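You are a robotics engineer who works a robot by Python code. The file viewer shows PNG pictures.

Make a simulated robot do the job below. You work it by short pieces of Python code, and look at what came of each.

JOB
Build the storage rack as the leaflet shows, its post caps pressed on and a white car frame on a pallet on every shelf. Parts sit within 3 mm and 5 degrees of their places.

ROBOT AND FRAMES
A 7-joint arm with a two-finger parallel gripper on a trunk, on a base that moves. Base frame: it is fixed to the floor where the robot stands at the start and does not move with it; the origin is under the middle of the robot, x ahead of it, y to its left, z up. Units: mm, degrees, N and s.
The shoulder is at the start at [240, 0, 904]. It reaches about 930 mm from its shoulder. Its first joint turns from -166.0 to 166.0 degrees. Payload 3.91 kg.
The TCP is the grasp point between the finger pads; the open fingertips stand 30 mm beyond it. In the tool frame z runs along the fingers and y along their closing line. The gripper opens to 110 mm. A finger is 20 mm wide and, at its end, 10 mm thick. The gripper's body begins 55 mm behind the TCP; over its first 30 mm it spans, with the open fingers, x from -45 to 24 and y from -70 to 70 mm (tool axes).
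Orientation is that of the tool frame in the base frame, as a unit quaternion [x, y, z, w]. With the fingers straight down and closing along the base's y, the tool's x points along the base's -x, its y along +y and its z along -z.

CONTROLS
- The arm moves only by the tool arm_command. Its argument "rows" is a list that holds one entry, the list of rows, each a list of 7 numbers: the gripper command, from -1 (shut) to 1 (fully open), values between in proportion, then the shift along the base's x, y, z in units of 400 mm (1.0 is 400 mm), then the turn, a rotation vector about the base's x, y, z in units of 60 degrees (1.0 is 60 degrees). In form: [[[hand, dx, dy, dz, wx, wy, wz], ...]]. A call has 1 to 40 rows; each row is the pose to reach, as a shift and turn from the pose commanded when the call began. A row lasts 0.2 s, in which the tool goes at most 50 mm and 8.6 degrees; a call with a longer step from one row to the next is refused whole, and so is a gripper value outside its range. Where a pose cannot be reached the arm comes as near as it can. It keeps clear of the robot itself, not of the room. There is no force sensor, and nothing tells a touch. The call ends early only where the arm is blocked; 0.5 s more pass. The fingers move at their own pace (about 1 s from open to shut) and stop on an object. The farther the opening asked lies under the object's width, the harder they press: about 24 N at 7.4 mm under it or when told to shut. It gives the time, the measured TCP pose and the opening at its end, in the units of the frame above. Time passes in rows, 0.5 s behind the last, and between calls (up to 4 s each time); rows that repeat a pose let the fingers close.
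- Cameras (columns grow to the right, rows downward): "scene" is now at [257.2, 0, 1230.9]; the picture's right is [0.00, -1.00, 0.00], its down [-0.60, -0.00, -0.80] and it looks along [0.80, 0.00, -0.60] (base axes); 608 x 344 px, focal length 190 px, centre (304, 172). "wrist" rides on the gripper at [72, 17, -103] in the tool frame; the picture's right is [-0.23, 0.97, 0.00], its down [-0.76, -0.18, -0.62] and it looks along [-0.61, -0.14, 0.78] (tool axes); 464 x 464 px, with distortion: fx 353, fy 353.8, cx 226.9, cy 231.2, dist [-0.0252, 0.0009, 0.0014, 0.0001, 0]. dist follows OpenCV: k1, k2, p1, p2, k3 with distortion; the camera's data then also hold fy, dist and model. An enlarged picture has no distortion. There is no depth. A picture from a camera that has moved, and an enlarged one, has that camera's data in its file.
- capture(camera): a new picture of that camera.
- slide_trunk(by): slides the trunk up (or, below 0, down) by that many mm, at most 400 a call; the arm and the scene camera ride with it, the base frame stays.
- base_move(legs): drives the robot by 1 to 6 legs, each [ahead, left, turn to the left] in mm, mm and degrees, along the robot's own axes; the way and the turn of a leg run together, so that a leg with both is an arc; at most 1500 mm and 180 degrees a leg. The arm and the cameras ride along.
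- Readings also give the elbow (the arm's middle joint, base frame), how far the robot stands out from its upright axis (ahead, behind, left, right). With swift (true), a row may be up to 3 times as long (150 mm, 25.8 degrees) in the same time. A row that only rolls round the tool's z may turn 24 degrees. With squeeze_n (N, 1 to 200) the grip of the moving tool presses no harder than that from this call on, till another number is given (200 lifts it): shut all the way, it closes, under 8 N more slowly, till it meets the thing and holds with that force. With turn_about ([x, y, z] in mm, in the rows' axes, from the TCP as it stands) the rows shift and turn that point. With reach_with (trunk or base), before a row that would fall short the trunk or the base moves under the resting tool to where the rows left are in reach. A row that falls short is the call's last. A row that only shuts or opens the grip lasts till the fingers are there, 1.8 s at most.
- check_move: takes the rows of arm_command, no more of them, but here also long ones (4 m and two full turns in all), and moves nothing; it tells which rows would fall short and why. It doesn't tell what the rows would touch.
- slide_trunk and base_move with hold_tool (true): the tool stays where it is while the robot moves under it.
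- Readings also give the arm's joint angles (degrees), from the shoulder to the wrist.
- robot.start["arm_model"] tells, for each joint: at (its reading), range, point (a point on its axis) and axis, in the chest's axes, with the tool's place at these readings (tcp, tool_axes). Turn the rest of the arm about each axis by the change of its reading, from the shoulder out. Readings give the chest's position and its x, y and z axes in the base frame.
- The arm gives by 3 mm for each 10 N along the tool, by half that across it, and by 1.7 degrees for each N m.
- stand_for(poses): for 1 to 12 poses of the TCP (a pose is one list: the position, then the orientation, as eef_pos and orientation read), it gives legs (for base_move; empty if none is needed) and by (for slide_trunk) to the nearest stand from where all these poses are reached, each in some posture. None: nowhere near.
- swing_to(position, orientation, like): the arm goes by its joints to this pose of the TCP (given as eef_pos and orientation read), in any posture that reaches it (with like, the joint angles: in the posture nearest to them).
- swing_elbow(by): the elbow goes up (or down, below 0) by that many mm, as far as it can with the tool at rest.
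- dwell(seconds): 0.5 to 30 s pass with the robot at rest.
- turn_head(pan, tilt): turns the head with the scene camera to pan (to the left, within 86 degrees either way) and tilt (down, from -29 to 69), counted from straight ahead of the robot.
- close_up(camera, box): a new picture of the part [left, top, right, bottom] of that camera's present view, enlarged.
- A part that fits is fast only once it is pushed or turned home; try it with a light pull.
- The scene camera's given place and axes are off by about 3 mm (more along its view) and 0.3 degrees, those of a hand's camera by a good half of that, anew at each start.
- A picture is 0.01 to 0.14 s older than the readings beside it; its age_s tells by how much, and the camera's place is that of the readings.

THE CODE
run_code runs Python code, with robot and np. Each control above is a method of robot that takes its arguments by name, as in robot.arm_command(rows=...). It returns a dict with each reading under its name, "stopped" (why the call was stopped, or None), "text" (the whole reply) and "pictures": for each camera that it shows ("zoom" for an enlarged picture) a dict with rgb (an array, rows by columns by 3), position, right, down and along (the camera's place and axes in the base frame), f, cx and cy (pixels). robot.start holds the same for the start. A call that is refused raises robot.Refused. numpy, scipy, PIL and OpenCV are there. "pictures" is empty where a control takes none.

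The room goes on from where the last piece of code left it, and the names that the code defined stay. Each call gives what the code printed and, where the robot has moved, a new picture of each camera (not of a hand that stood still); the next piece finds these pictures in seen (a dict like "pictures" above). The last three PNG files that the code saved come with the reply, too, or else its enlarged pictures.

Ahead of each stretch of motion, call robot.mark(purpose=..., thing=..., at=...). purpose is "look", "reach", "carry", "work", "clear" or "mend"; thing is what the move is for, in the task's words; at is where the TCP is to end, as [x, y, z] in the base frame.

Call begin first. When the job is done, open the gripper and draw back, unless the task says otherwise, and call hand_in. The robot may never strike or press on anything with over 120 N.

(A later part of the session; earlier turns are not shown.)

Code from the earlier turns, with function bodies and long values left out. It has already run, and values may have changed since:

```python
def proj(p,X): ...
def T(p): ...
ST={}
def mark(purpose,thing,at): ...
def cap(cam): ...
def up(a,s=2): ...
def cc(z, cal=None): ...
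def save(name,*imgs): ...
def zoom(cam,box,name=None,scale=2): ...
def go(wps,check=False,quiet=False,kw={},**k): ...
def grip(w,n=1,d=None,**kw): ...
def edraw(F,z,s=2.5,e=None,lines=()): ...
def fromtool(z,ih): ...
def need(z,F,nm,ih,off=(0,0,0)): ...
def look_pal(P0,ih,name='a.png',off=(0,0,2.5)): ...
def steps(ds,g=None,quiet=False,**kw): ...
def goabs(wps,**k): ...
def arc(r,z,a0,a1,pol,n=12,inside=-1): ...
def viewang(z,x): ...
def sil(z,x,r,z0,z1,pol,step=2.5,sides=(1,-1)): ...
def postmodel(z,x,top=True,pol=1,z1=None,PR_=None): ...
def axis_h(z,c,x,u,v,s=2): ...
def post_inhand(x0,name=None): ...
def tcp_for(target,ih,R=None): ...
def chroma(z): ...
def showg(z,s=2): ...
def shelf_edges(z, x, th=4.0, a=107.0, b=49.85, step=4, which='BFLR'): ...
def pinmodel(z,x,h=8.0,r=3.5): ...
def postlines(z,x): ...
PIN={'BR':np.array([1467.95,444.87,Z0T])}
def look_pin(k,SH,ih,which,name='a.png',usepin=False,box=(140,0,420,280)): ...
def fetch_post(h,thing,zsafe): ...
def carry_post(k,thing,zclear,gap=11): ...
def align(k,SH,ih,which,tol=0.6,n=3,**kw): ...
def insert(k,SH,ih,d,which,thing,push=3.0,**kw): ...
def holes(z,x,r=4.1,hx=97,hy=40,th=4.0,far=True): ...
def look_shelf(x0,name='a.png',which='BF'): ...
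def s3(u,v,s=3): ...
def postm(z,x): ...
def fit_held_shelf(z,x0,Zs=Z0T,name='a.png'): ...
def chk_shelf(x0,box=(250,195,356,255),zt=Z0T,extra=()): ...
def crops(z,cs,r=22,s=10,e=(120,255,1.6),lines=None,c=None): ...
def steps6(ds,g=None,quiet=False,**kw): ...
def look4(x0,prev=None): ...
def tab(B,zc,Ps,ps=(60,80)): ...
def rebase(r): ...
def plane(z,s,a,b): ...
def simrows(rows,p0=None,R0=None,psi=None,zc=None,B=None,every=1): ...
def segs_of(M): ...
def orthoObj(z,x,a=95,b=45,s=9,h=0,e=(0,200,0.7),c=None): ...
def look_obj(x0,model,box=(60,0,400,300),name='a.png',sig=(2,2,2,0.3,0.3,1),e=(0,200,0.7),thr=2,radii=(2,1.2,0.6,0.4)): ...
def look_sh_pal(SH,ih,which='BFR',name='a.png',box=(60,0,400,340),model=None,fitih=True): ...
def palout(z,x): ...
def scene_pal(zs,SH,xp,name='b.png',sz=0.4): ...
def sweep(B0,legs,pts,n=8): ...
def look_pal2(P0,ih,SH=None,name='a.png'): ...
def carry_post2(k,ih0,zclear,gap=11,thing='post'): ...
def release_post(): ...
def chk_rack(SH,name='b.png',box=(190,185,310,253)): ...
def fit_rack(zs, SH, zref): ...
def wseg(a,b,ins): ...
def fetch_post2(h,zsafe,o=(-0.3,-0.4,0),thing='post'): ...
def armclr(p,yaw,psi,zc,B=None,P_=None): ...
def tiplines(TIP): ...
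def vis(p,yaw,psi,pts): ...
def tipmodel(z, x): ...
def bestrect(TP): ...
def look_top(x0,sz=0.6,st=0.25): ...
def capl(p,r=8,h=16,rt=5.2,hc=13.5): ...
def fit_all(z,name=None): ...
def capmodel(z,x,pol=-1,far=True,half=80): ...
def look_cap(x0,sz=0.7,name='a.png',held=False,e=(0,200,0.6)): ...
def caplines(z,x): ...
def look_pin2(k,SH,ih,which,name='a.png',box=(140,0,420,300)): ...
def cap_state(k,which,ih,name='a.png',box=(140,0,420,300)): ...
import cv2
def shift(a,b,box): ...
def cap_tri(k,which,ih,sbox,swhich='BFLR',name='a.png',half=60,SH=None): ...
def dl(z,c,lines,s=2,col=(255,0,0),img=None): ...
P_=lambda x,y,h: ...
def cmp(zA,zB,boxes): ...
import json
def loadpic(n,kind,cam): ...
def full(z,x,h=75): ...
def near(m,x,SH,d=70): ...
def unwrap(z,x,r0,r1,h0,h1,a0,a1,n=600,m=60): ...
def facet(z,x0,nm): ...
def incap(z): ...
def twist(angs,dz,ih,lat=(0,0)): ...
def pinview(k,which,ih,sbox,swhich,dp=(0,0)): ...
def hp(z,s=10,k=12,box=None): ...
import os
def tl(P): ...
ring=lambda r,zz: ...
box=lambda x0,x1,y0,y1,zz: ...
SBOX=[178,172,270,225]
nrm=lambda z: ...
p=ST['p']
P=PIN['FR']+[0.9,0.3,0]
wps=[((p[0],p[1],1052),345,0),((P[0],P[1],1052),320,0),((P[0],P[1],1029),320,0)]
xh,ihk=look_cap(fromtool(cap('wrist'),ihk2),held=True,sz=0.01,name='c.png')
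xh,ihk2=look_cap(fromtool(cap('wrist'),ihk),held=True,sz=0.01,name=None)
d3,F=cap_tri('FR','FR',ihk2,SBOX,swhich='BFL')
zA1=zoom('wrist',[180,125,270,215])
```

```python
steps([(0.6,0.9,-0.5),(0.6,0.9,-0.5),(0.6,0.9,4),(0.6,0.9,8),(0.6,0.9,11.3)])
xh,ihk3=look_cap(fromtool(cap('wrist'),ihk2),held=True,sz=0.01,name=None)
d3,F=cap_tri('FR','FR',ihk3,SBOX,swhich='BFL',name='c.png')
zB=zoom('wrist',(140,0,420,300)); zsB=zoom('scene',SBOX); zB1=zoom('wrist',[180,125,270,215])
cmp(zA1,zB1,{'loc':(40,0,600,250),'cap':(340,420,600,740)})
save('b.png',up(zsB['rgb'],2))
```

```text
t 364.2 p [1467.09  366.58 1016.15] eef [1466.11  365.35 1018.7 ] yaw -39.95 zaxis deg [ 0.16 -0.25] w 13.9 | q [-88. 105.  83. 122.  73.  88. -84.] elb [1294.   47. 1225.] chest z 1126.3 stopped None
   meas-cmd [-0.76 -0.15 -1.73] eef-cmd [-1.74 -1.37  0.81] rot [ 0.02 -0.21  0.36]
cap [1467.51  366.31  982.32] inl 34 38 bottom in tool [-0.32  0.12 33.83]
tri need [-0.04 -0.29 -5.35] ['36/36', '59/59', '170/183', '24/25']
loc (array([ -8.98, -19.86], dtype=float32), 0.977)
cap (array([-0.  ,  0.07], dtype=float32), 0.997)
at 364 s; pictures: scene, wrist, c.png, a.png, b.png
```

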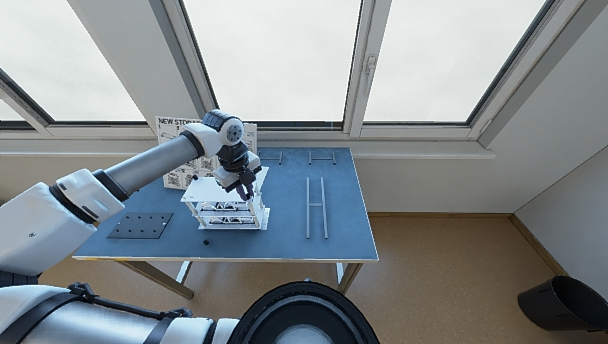

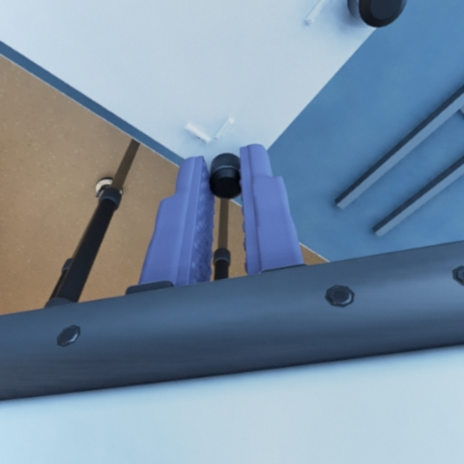

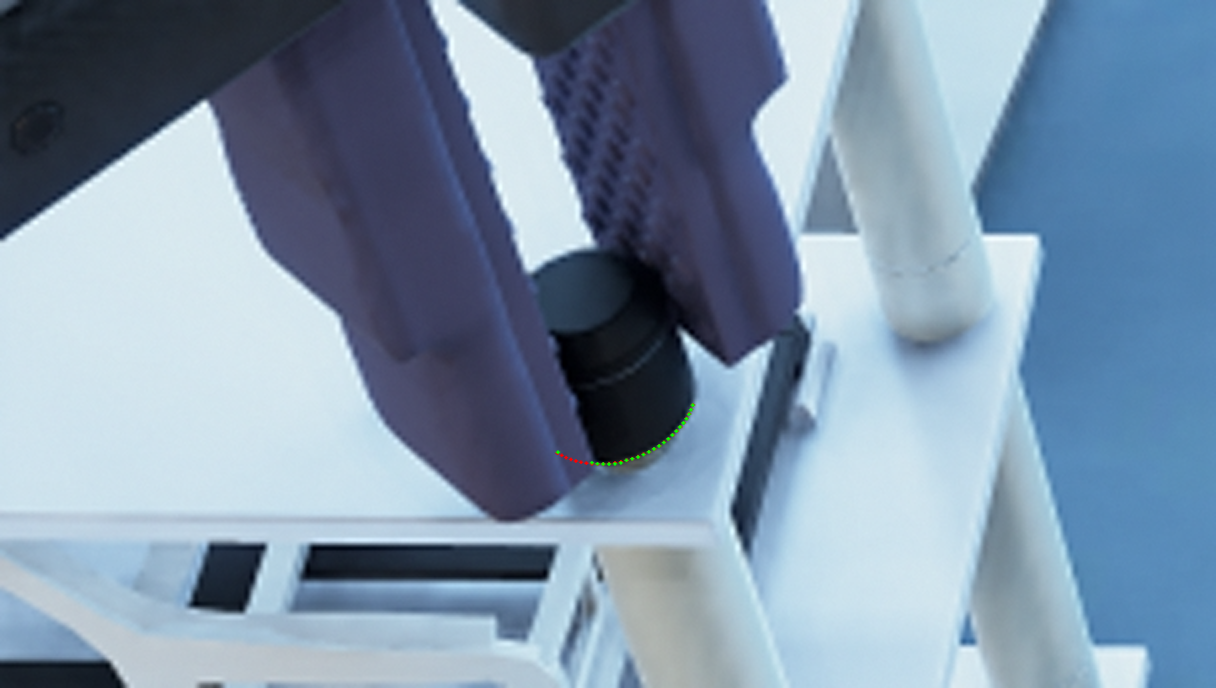

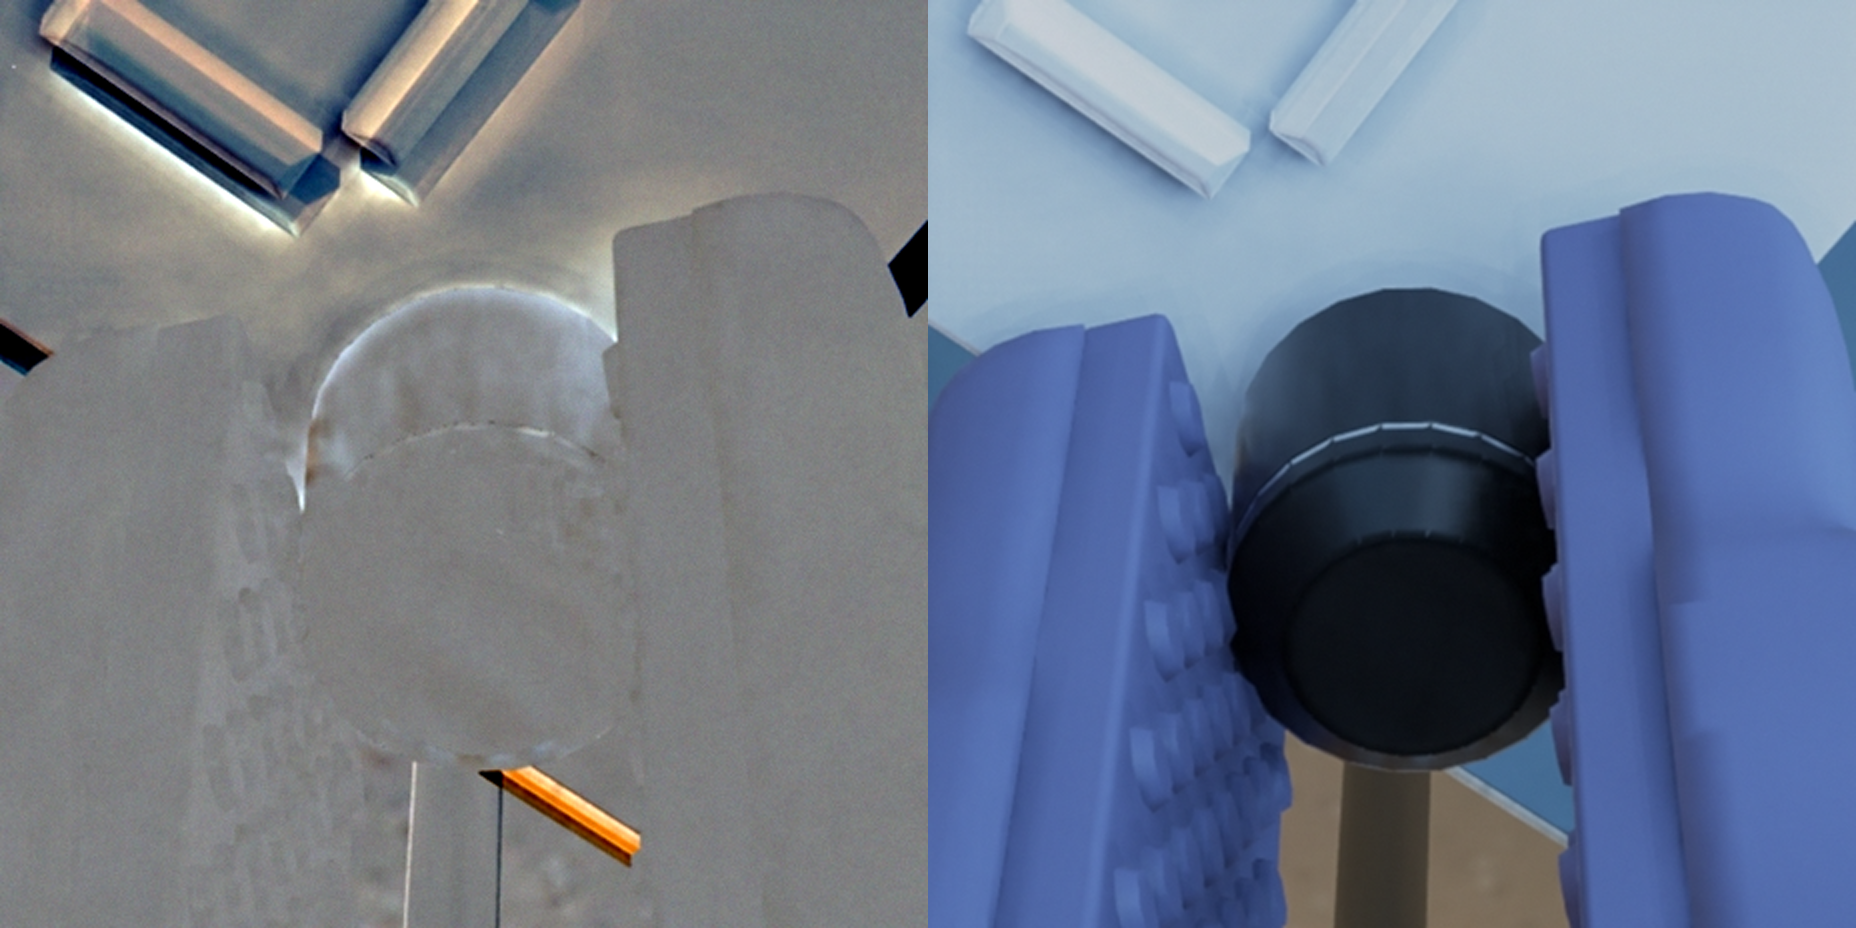

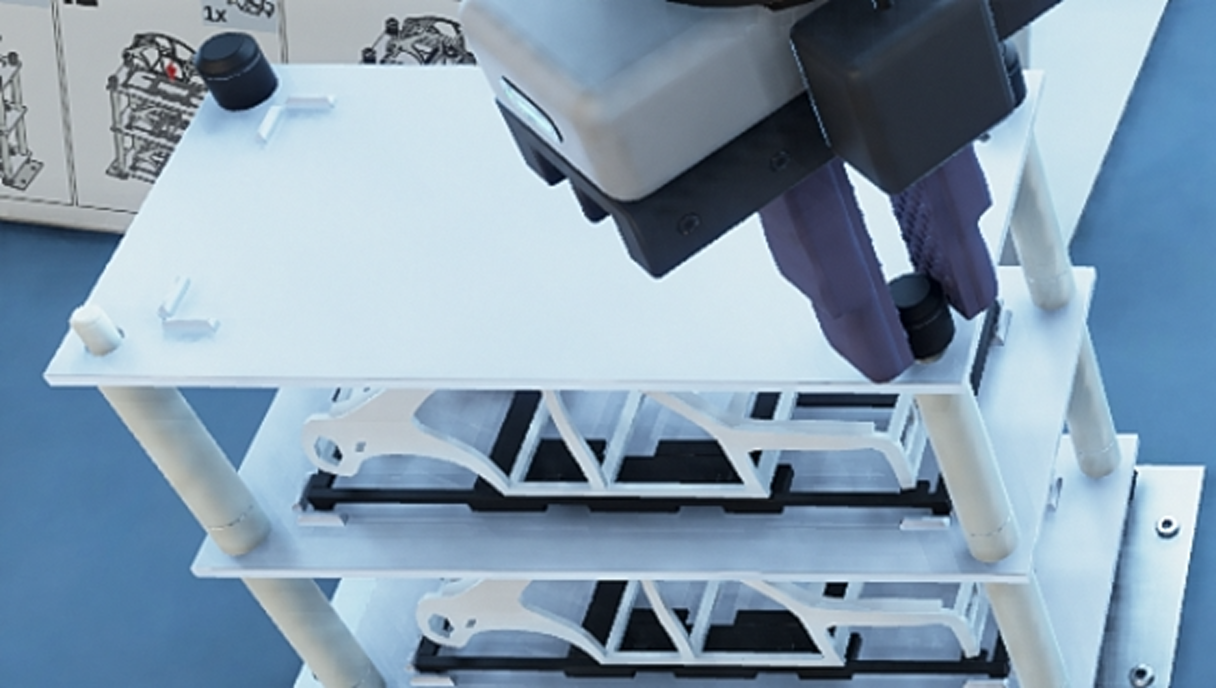

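```python
last_=None
for n in range(930,1345):
    f=f'pics/{n}_zoom.json'
    if os.path.exists(f):
        j=json.load(open(f)); P_=T(j['position'])
        if P_[2]<1300:
            al=T(j['along']); yw_=np.degrees(np.arctan2(al[1],al[0]))+13
            key=(tuple(P_.round(1)))
            if key!=last_: print(); print(P_.round(1),round(yw_),end=' : '); last_=key
            print(f"w{n}/{round(j['f'])}",end=' ')
        else: print(f"s{n}/{round(j['f'])}",end=' ')
```

```text
[1422.2  423.7 1115.2] -40 : w930/1816 w931/537 s932/933 s934/3037 s939/1389 
[1423.   424.1 1130.4] -40 : w940/1254 
[1423.2  424.3 1130.3] -40 : w943/1254 
[1421.4  423.3 1127.4] -40 : w947/1254 s948/1389 
[1421.6  422.7 1116.9] -40 : w956/1254 w959/1814 
[1420.9  426.  1117.6] -40 : w965/1814 w967/1816 w968/537 s969/933 s971/3037 w972/537 s973/1389 
[1421.3  425.8 1118.2] -40 : w976/537 w978/1816 w979/537 s980/933 s982/3037 s984/1389 w986/1574 w987/537 
[1420.9  425.1 1156.5] -40 : w992/1816 w993/537 w995/1810 w997/1816 w998/537 s999/933 s1001/3037 s1003/2968 
[1421.3  426.6 1129.5] -40 : w1008/1816 w1009/537 s1010/933 s1012/3037 
[1422.5  427.  1117.2] -40 : w1017/1816 w1018/537 s1019/933 s1021/3037 w1024/1816 w1025/537 w1027/1816 w1028/537 s1029/1389 
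[1423.1  425.6 1119.6] -40 : w1033/537 w1035/1816 w1036/537 s1037/933 s1039/3037 s1040/1389 
[1421.5  427.9 1129.1] -40 : w1045/1816 w1046/537 s1047/933 s1049/3037 w1051/3263 
[1423.2  426.  1117.7] -40 : w1056/1816 w1057/537 s1058/933 s1060/3037 w1063/1816 w1064/537 w1066/1814 
[1422.   426.6 1117. ] -40 : w1071/1816 w1072/537 s1073/933 s1075/3037 w1077/1814 
[1420.   426.5 1116.4] -40 : w1080/1814 w1082/1816 w1083/537 s1084/933 s1086/3037 w1089/1816 w1090/537 w1092/1816 w1093/537 s1094/1389 
[1419.6  425.1 1131.4] -40 : w1102/1254 s1103/1389 
[1420.3  424.7 1126.5] -40 : w1108/1254 s1109/1389 
[1418.8  426.  1116.5] -40 : w1119/1814 
[1422.1  427.9 1118. ] -40 : w1125/1814 w1127/1814 w1128/537 s1129/933 s1131/3037 w1132/537 s1133/1389 
[1423.3  426.2 1118.6] -40 : w1136/537 w1138/1814 w1139/537 s1140/933 s1142/3037 s1143/1389 w1147/1814 
[1224.9  421.3 1133.7] -35 : w1153/1814 w1154/537 w1156/1812 s1157/1126 w1160/1814 w1161/537 s1162/989 s1164/3037 w1166/3263 w1169/1814 w1170/537 w1172/1812 
[1222.4  422.4 1130.4] -35 : w1176/1814 w1177/537 s1178/989 s1180/3037 
[1221.2  420.3 1117.6] -35 : w1185/1814 w1186/537 s1187/989 s1189/3037 w1190/1814 
[1224.3  421.1 1117.4] -35 : w1195/1814 w1196/537 s1197/989 s1199/3037 w1200/1814 w1201/537 s1202/1053 
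[1223.9  420.9 1118.6] -35 : w1206/537 w1208/1814 w1209/537 s1210/989 s1212/3037 s1213/1053 w1215/4472 w1216/4514 s1217/408 
[1201.   380.3 1117.4] 1 : w1227/1814 w1228/537 s1229/989 s1231/3037 w1232/1814 
[1198.8  380.5 1118.4] 1 : w1236/537 w1237/1814 
[1200.2  381.8 1118.9] 1 : w1240/537 w1241/1814 w1243/1814 w1244/537 s1245/989 s1247/3037 w1250/4050 w1251/3975 w1252/3959 
[1204.5  396.4 1130.3] -10 : w1256/1814 w1257/537 s1258/989 s1260/3037 w1262/3263 
[1205.   393.7 1130. ] -10 : w1267/1814 w1268/537 s1269/989 s1271/3037 
[1205.   392.8 1126.5] -10 : w1276/1814 w1277/537 s1278/989 s1280/3037 w1282/3263 
[1204.7  394.5 1117.6] -10 : w1287/1814 w1288/537 s1289/989 s1291/3037 w1292/1814 
[1204.8  394.3 1117.5] -10 : w1296/537 w1297/1814 w1299/1814 w1300/537 s1301/989 s1303/3037 
[1204.9  394.3 1118.2] -10 : w1306/537 w1307/1814 w1309/1814 w1310/537 s1311/989 s1313/3037 
[1206.2  393.3 1120.3] -10 : w1317/537 w1318/1814 w1320/1814 w1321/537 s1322/989 s1324/3037 w1327/3146 s1328/1360 
[1207.3  481.4 1132.5] -15 : w1333/1814 w1334/537 s1335/989 s1337/3037 w1339/3263 
[1207.2  480.8 1129.7] -15 : w1344/1814
at 364 s; pictures: none, as the robot has not moved
```

```python
def postcrop(n,P,zlo=897,zhi=970):
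    z=loadpic(n,'zoom','scene'); c=cc(z)
    a,_=viewang(z,np.r_[P[:2],930,0,0,0])
    th=np.radians(a+np.linspace(-75,75,150)); zz=np.linspace(zhi,zlo,500)
    G=np.stack([P[0]+7.3*np.cos(th)[None]+0*zz[:,None],P[1]+7.3*np.sin(th)[None]+0*zz[:,None],zz[:,None]+0*th[None]],-1)
    uv=proj(c,G.reshape(-1,3)).reshape(500,150,2).astype(np.float32)
    return cv2.remap(z['rgb'],uv[...,0],uv[...,1],cv2.INTER_CUBIC)
ims=[]
for n in (1162,1197,1210,1229,1245,1258,1301,1322):
    z=loadpic(n,'zoom','scene'); c=proj(cc(z),np.array([[1273,365,930.]]))[0].astype(int)
    im=z['rgb'][c[1]-50:c[1]+50,c[0]-55:c[0]+55].astype(float); g=im.mean(2)
    ims.append(up(np.clip((g-150)*4+128,0,255).astype(np.uint8),4))
save('a.png',np.vstack([np.hstack(ims[:4]),np.hstack(ims[4:])]))
ims=[]
for n in (1201,1228,1244):
    z=loadpic(n,'zoom','wrist'); ims.append(up(z['rgb'][60:320,60:260],3))
save('b.png',*ims)
```

```text
at 364 s; pictures: a.png, b.png
```

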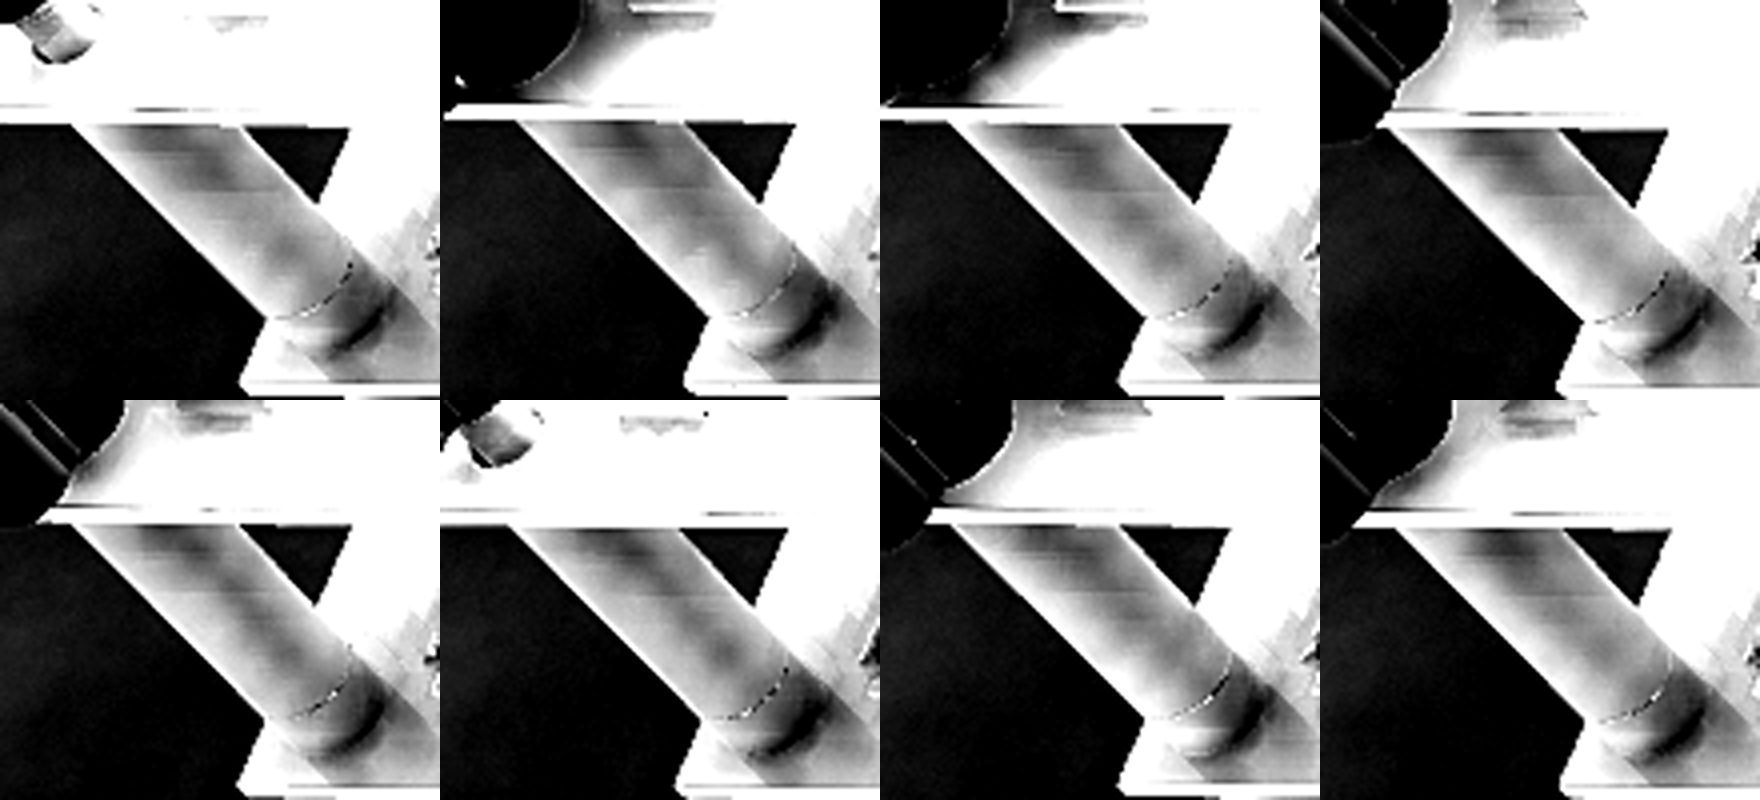

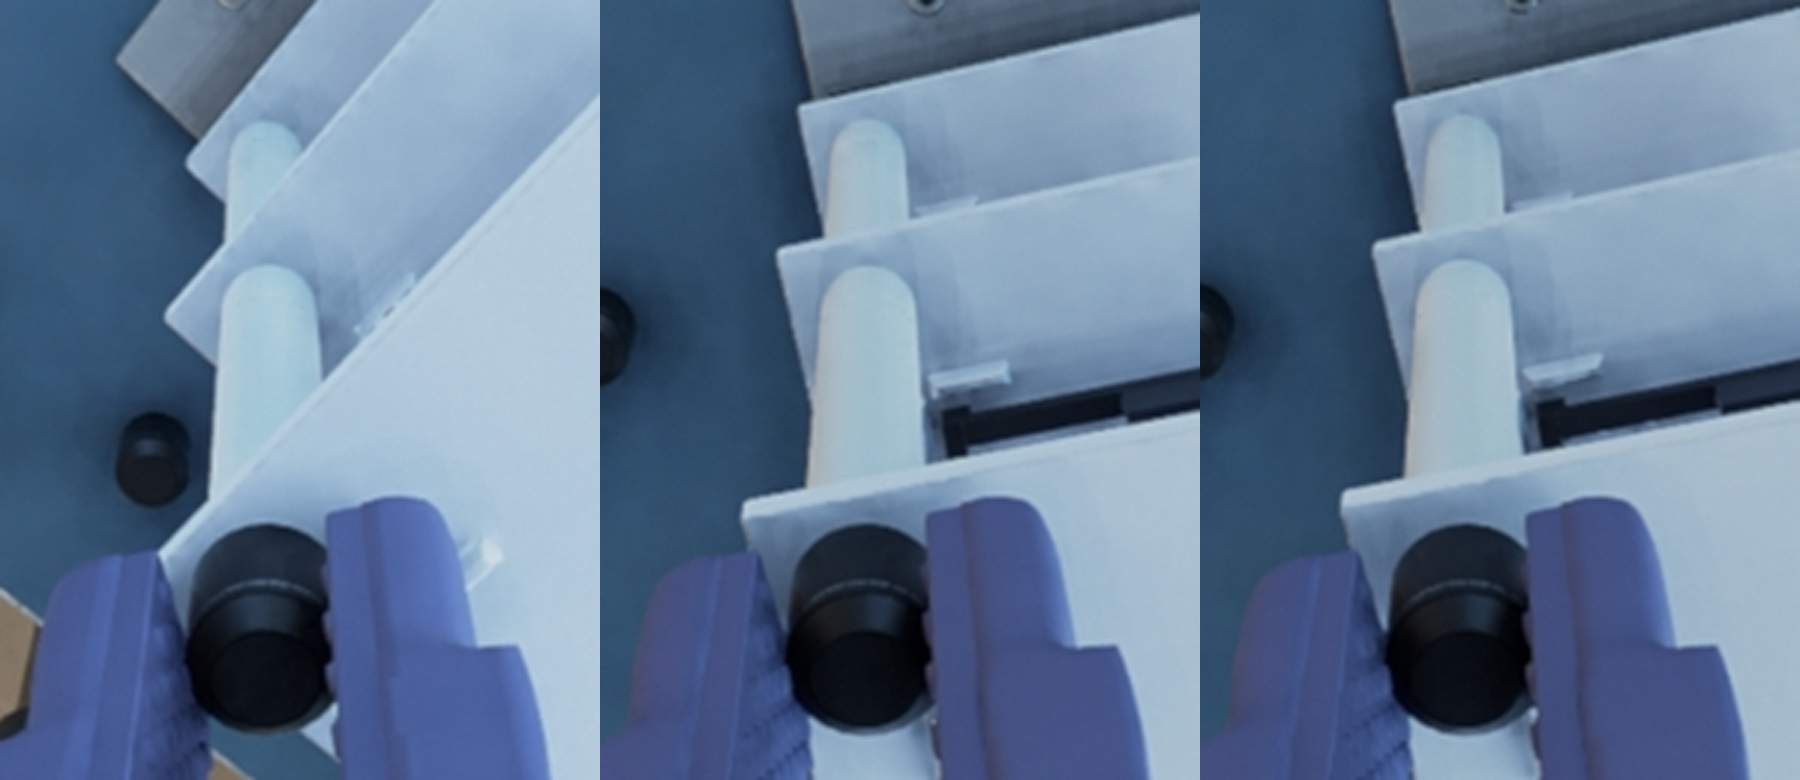

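```python
mark('mend','third post cap',ST['p']+[0,0,-5.3])
steps([(0,0,5),(0,0,11),(0,0,11),(0,0,7.5)])
d3,F=pinview('FR','FR',ihk3,SBOX,'BFL')
```

```text
t 365.4 p [1467.61  365.21 1022.88] eef [1466.75  364.33 1024.4 ] yaw -39.91 zaxis deg [ 0.15 -0.29] w 13.9 | q [-88. 106.  82. 122.  72.  89. -84.] elb [1294.   47. 1229.] chest z 1126.4 stopped None
   meas-cmd [-0.24 -1.51 -2.51] eef-cmd [-1.1  -2.39 -0.99] rot [-0.01 -0.2   0.4 ]
tri need [ -0.77   0.21 -12.6 ] ['35/36', '66/68', '166/179', '24/25']
at 365 s; pictures: scene, wrist, a.png, b.png
```

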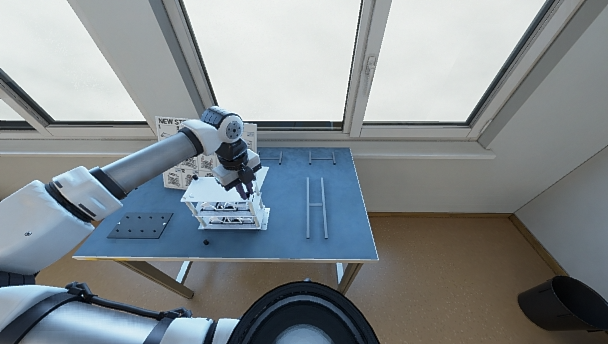

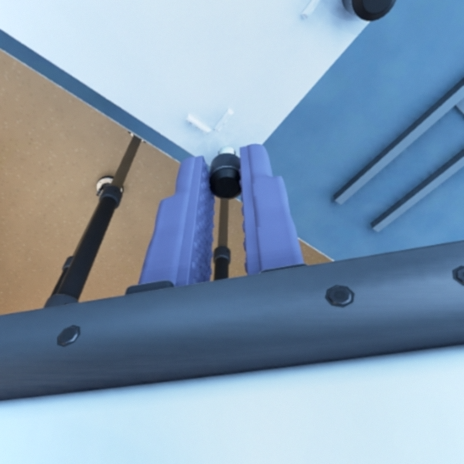

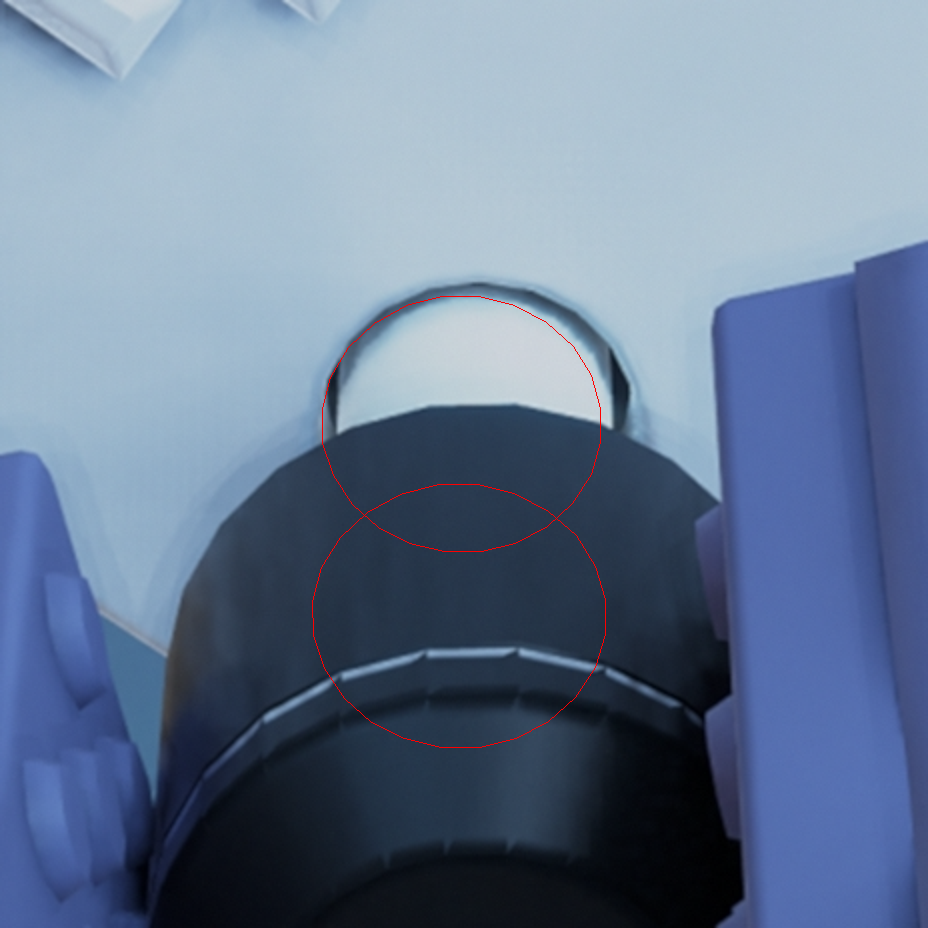

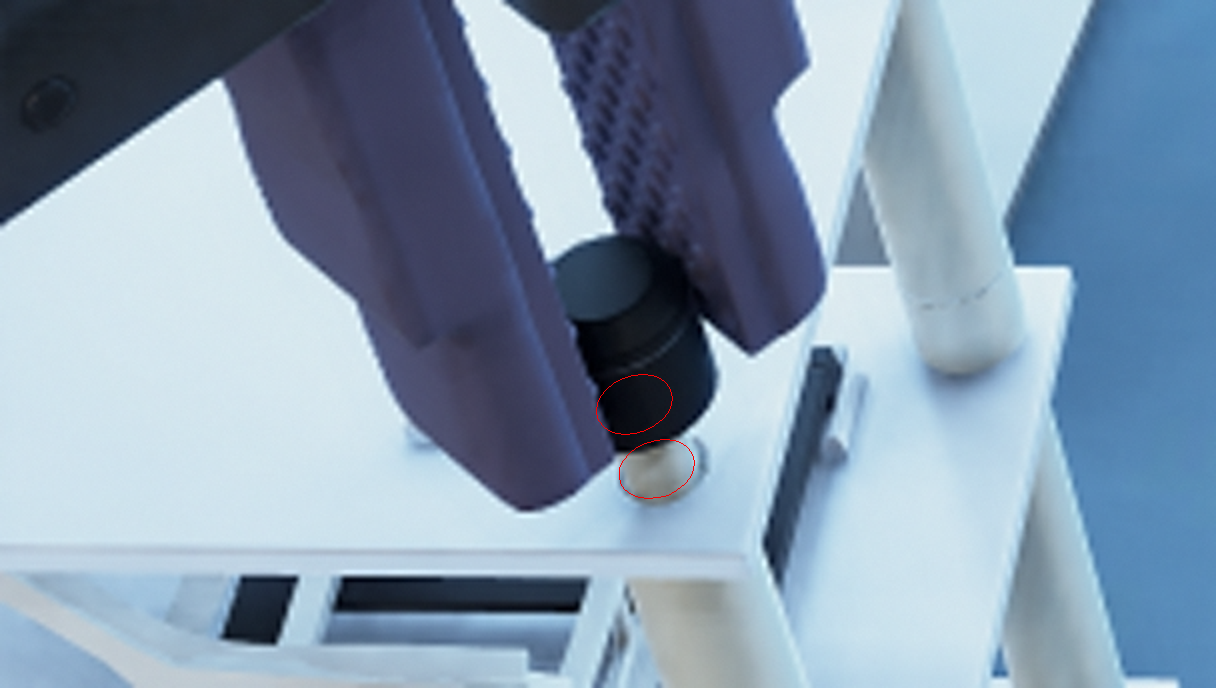

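```python
steps([(-0.2,0,-2),(-0.2,0,-5),(-0.2,0,-9),(-0.2,0,-13),(-0.2,0,-17),(-0.2,0,-20),(-0.2,0,-20),(-0.2,0,-20)])
xh,ihk2=look_cap(fromtool(cap('wrist'),ihk3),held=True,sz=0.01,name=None)
d3,F=cap_tri('FR','FR',ihk2,SBOX,swhich='BFL',name=None)
zA1=zoom('wrist',[180,125,270,215])
steps([(0,0,3),(0,0,5.5)])
d3,F=cap_tri('FR','FR',ihk2,SBOX,swhich='BFL',name=None)
zB1=zoom('wrist',[180,125,270,215]); zsA=zoom('scene',[232,180,272,215])
cmp(zA1,zB1,{'loc':(40,0,600,250),'cap':(340,420,600,740)})
```

```text
t 367.1 p [1465.7   365.79 1011.62] eef [1465.62  365.75 1011.4 ] yaw -40.03 zaxis deg [0.16 0.06] w 13.9 | q [-88. 105.  84. 123.  74.  87. -84.] elb [1293.   45. 1225.] chest z 1126.9 stopped None
   meas-cmd [-1.95 -0.93  6.23] eef-cmd [-2.03 -0.97  6.01] rot [ 0.34 -0.21  0.27]
cap [1466.14  365.7   977.79] inl 35 38 bottom in tool [-0.34  0.12 33.83]
tri need [ 0.49  0.27 -0.42] ['37/38', '60/62', '159/181', '24/25']
t 367.7 p [1465.65  366.88 1012.81] eef [1465.64  365.53 1011.6 ] yaw -40.00 zaxis deg [ 0.28 -0.23] w 13.9 | q [-88. 105.  83. 123.  74.  88. -84.] elb [1294.   47. 1224.] chest z 1127.4 stopped None
   meas-cmd [-2.    0.16  1.93] eef-cmd [-2.01 -1.2   0.71] rot [ 0.05 -0.32  0.31]
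tri need [ 0.46  0.23 -0.42] ['36/37', '60/61', '162/178', '24/25']
loc (array([ 0.08, -0.11], dtype=float32), 0.99)
cap (array([-0.  ,  0.02], dtype=float32), 0.999)
at 368 s; pictures: scene, wrist, a.png
```

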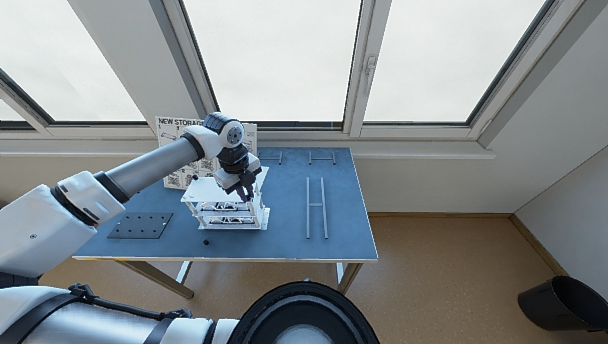

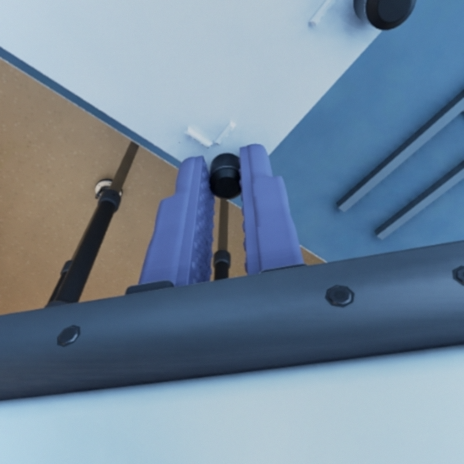

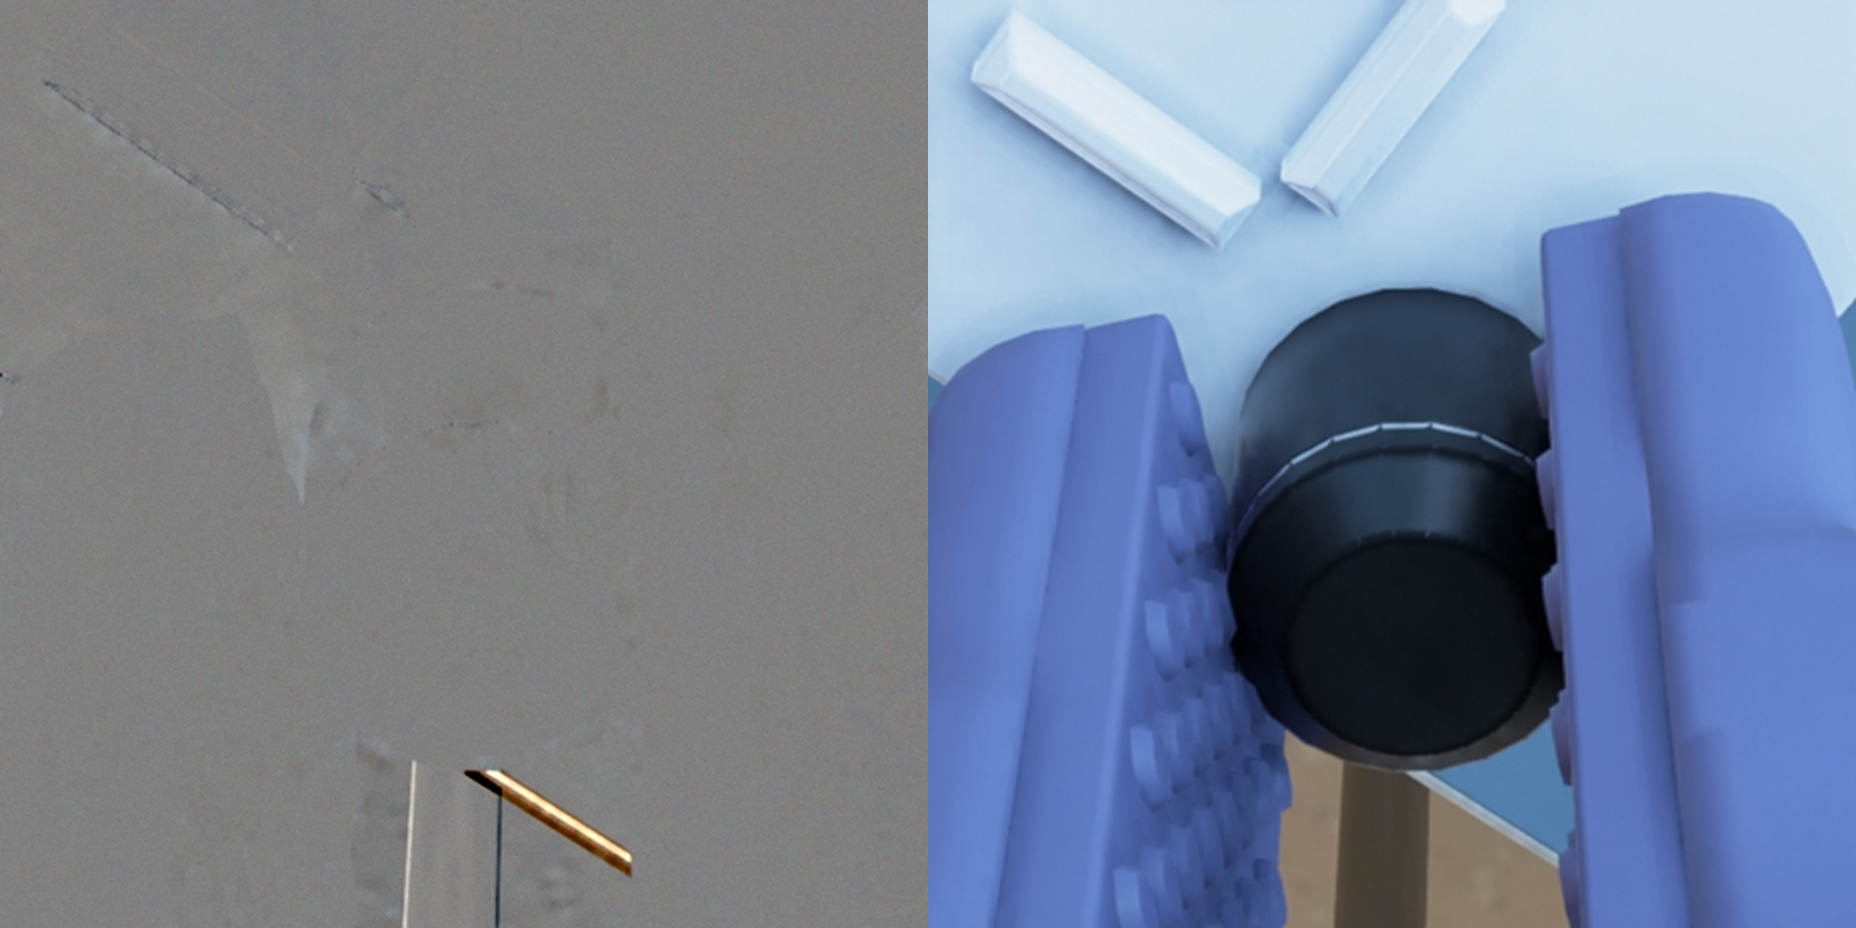

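```python
steps([(0,0,1.5),(0,0,1.5),(0,0,1.5),(0,0,1.5)],squeeze_n=2.5)
zA1=zoom('wrist',[180,125,270,215])
steps([(0,0,1),(0,0,2),(0,0,3),(0,0,4)])
zB1=zoom('wrist',[180,125,270,215]); zsB=zoom('scene',[232,180,272,215])
cmp(zA1,zB1,{'loc':(40,0,600,250),'cap':(340,420,600,740)})
save('b.png',np.vstack([up(zsA['rgb'],2),up(zsB['rgb'],2)]))
```

```text
t 368.6 p [1465.53  366.61 1012.99] eef [1465.5  365.2 1011.8] yaw -40.01 zaxis deg [ 0.3  -0.19] w 14.5 | q [-88. 105.  83. 123.  74.  87. -84.] elb [1293.   46. 1225.] chest z 1127.5 stopped None
   meas-cmd [-2.12 -0.11  0.6 ] eef-cmd [-2.15 -1.52 -0.59] rot [ 0.09 -0.34  0.3 ]
t 369.7 p [1466.08  365.21 1015.2 ] eef [1466.18  364.68 1015.3 ] yaw -40.01 zaxis deg [ 0.22 -0.16] w 14.5 | q [-88. 105.  83. 122.  73.  88. -84.] elb [1296.   47. 1226.] chest z 1127.5 stopped None
   meas-cmd [-1.58 -1.51 -1.19] eef-cmd [-1.47 -2.04 -1.09] rot [ 0.12 -0.27  0.3 ]
loc (array([  1.81, -18.31], dtype=float32), 0.931)
cap (array([-0.04,  0.04], dtype=float32), 0.997)
at 370 s; pictures: scene, wrist, a.png, b.png
```

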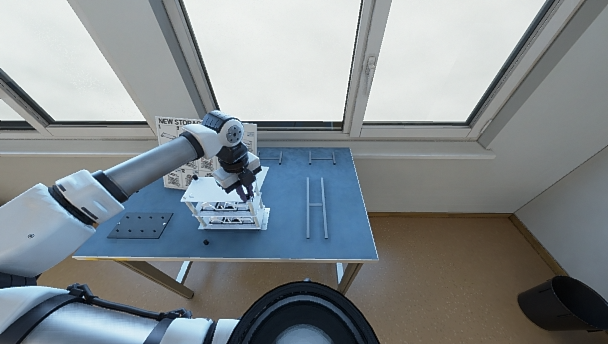

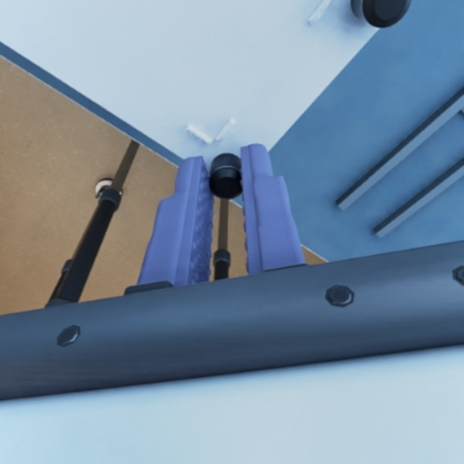

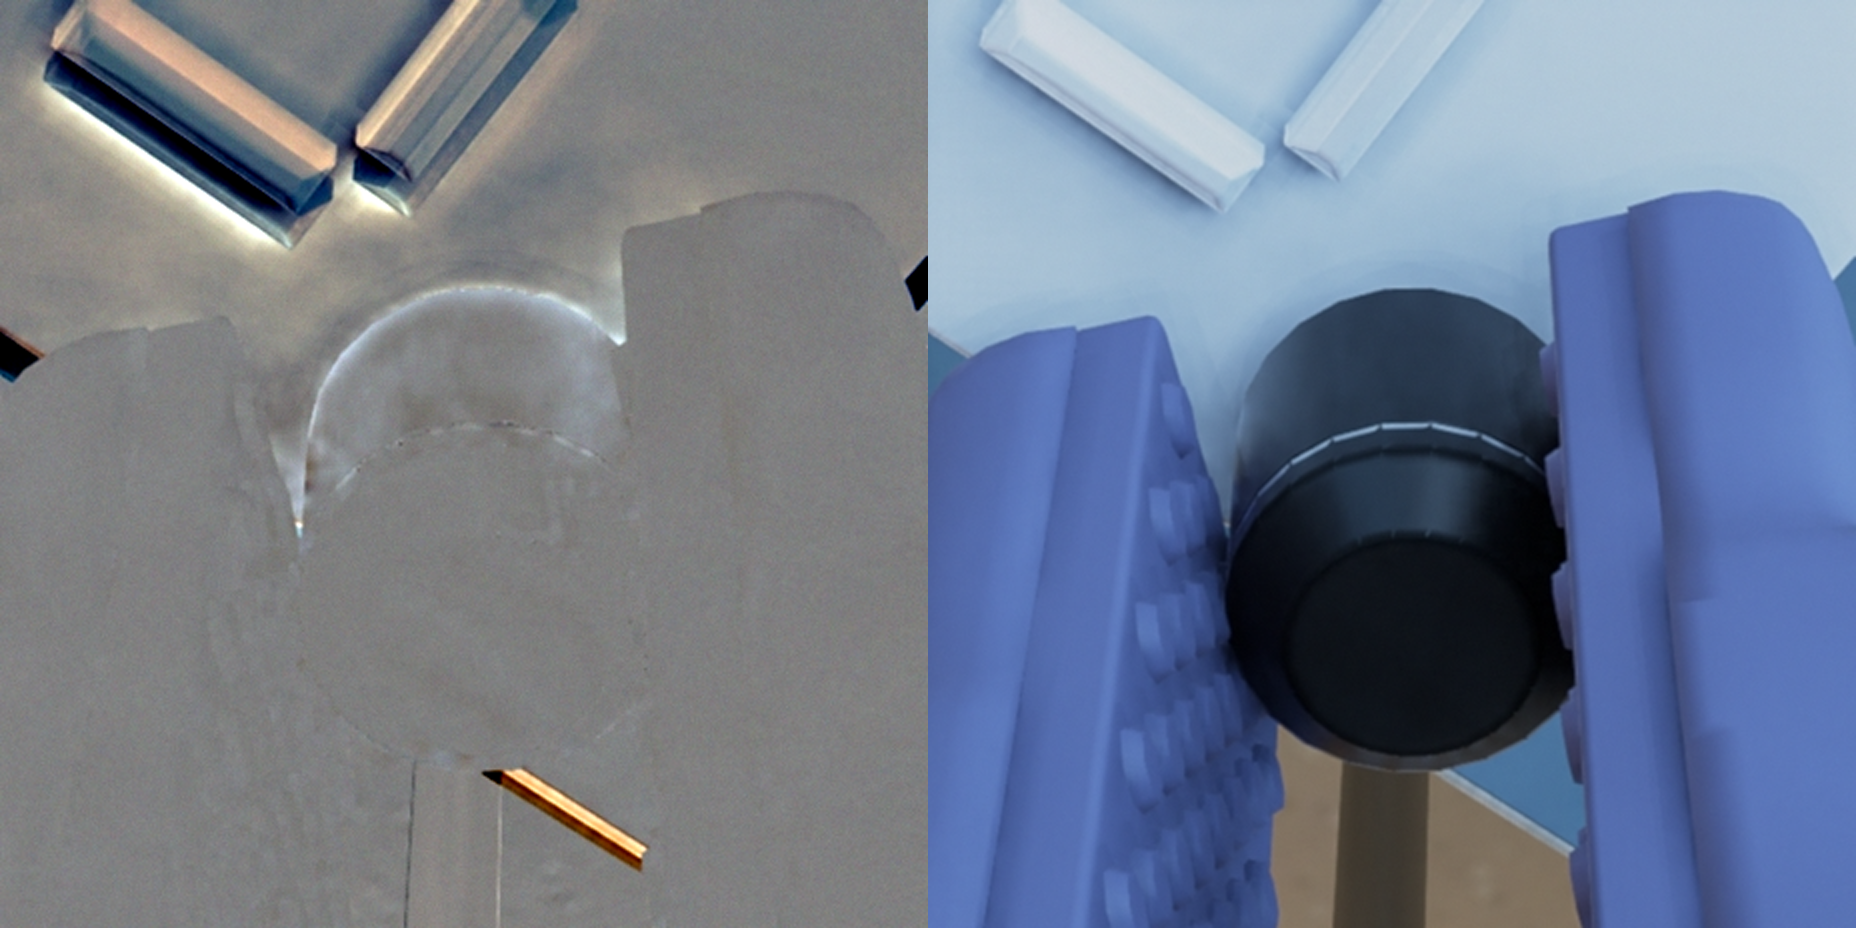

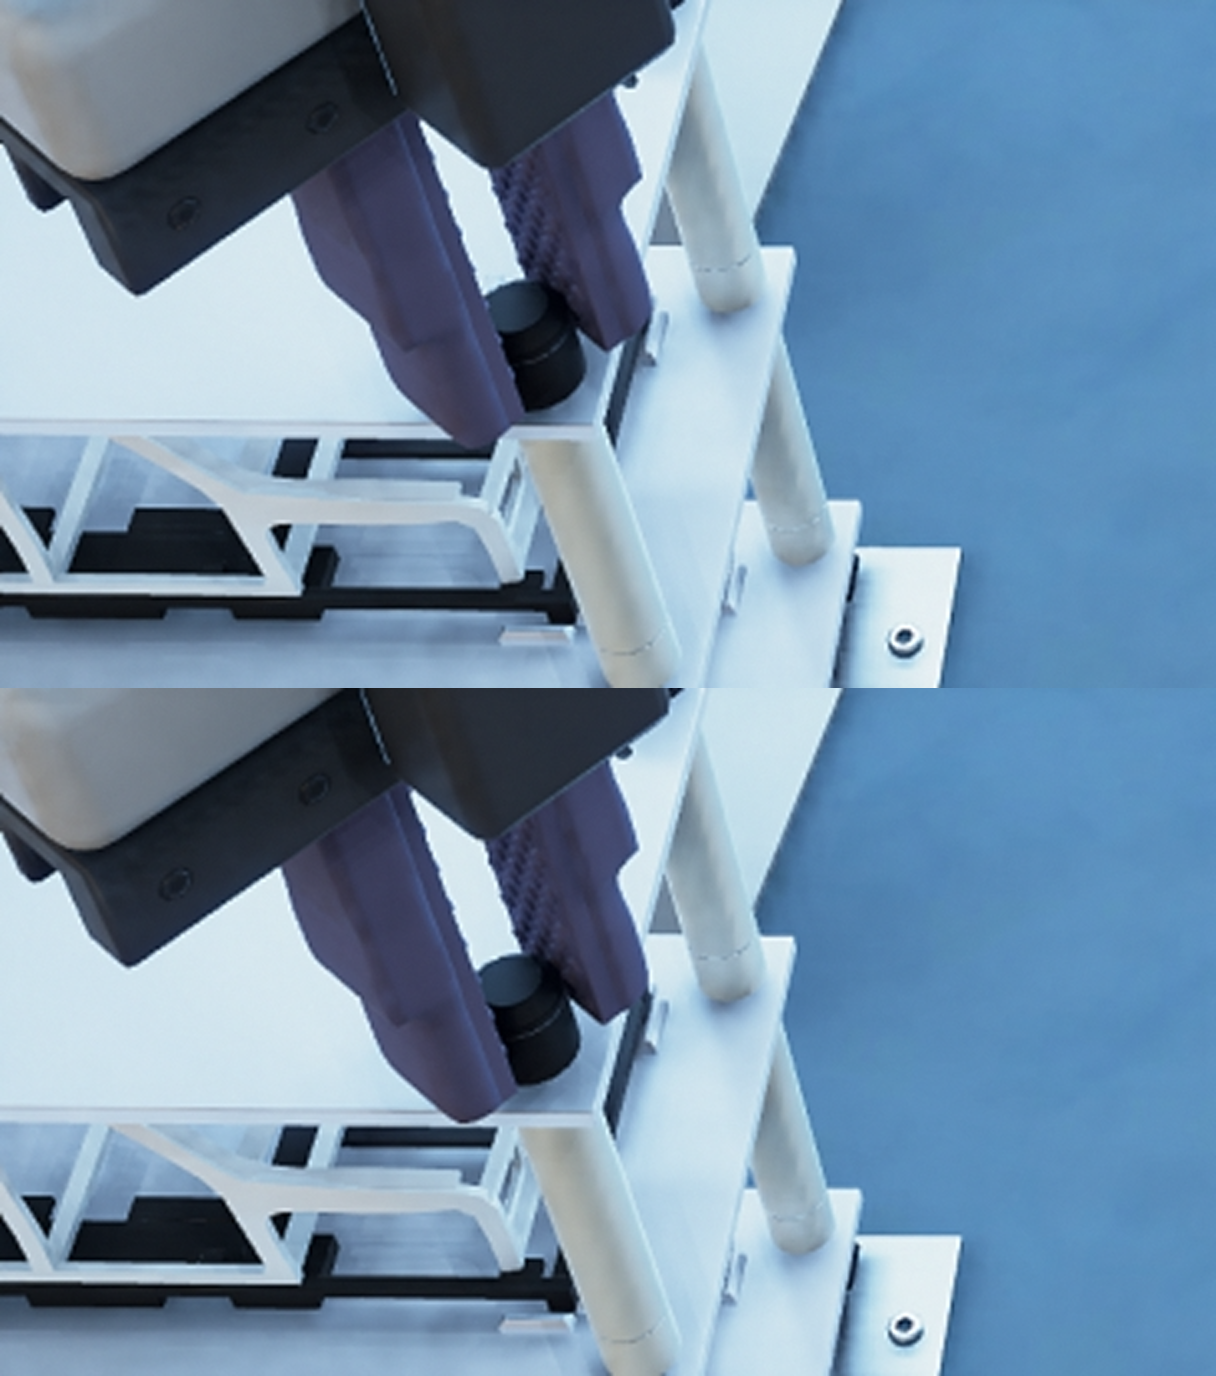

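```python
steps([(0,0,-2.5),(0,0,-4.5)],quiet=True)
mark('clear','third post cap',ST['p']+[0,0,22])
grip(30,squeeze_n=200)
p=ST['p']; P=PIN['BR']
mark('reach','post cap on the back-right post',(P[0],P[1],1012))
go([((p[0],p[1],1036),ST['R'],30),((P[0]+0.3,P[1]-0.3,1036),ST['R'],30),((P[0]+0.3,P[1]-0.3,1024),ST['R'],28)],rad=[10,10],vend=10,check=True)
x,t=look_cap([P[0],P[1],977.8,0,0,0],sz=0.3)
```

```text
grip 30 -> 30.3 None [1466.45  364.86 1009.19]
t 372.9 p [1465.87  446.06 1026.35] eef [1465.69  446.87 1027.1 ] yaw -40.07 zaxis deg [ 0.03 -0.06] w 28.5 | q [-76. 105.  86. 108.  74.  89. -81.] elb [1310.  118. 1226.] chest z 1128.1 stopped None
   meas-cmd [-2.07 -0.64 -0.35] eef-cmd [-2.25  0.17  0.4 ] rot [ 0.21 -0.08  0.24]
cap [1468.    445.54  977.98] inl 60 62 bottom in tool [-1.91  1.   48.37]
at 373 s; pictures: scene, wrist, a.png
```

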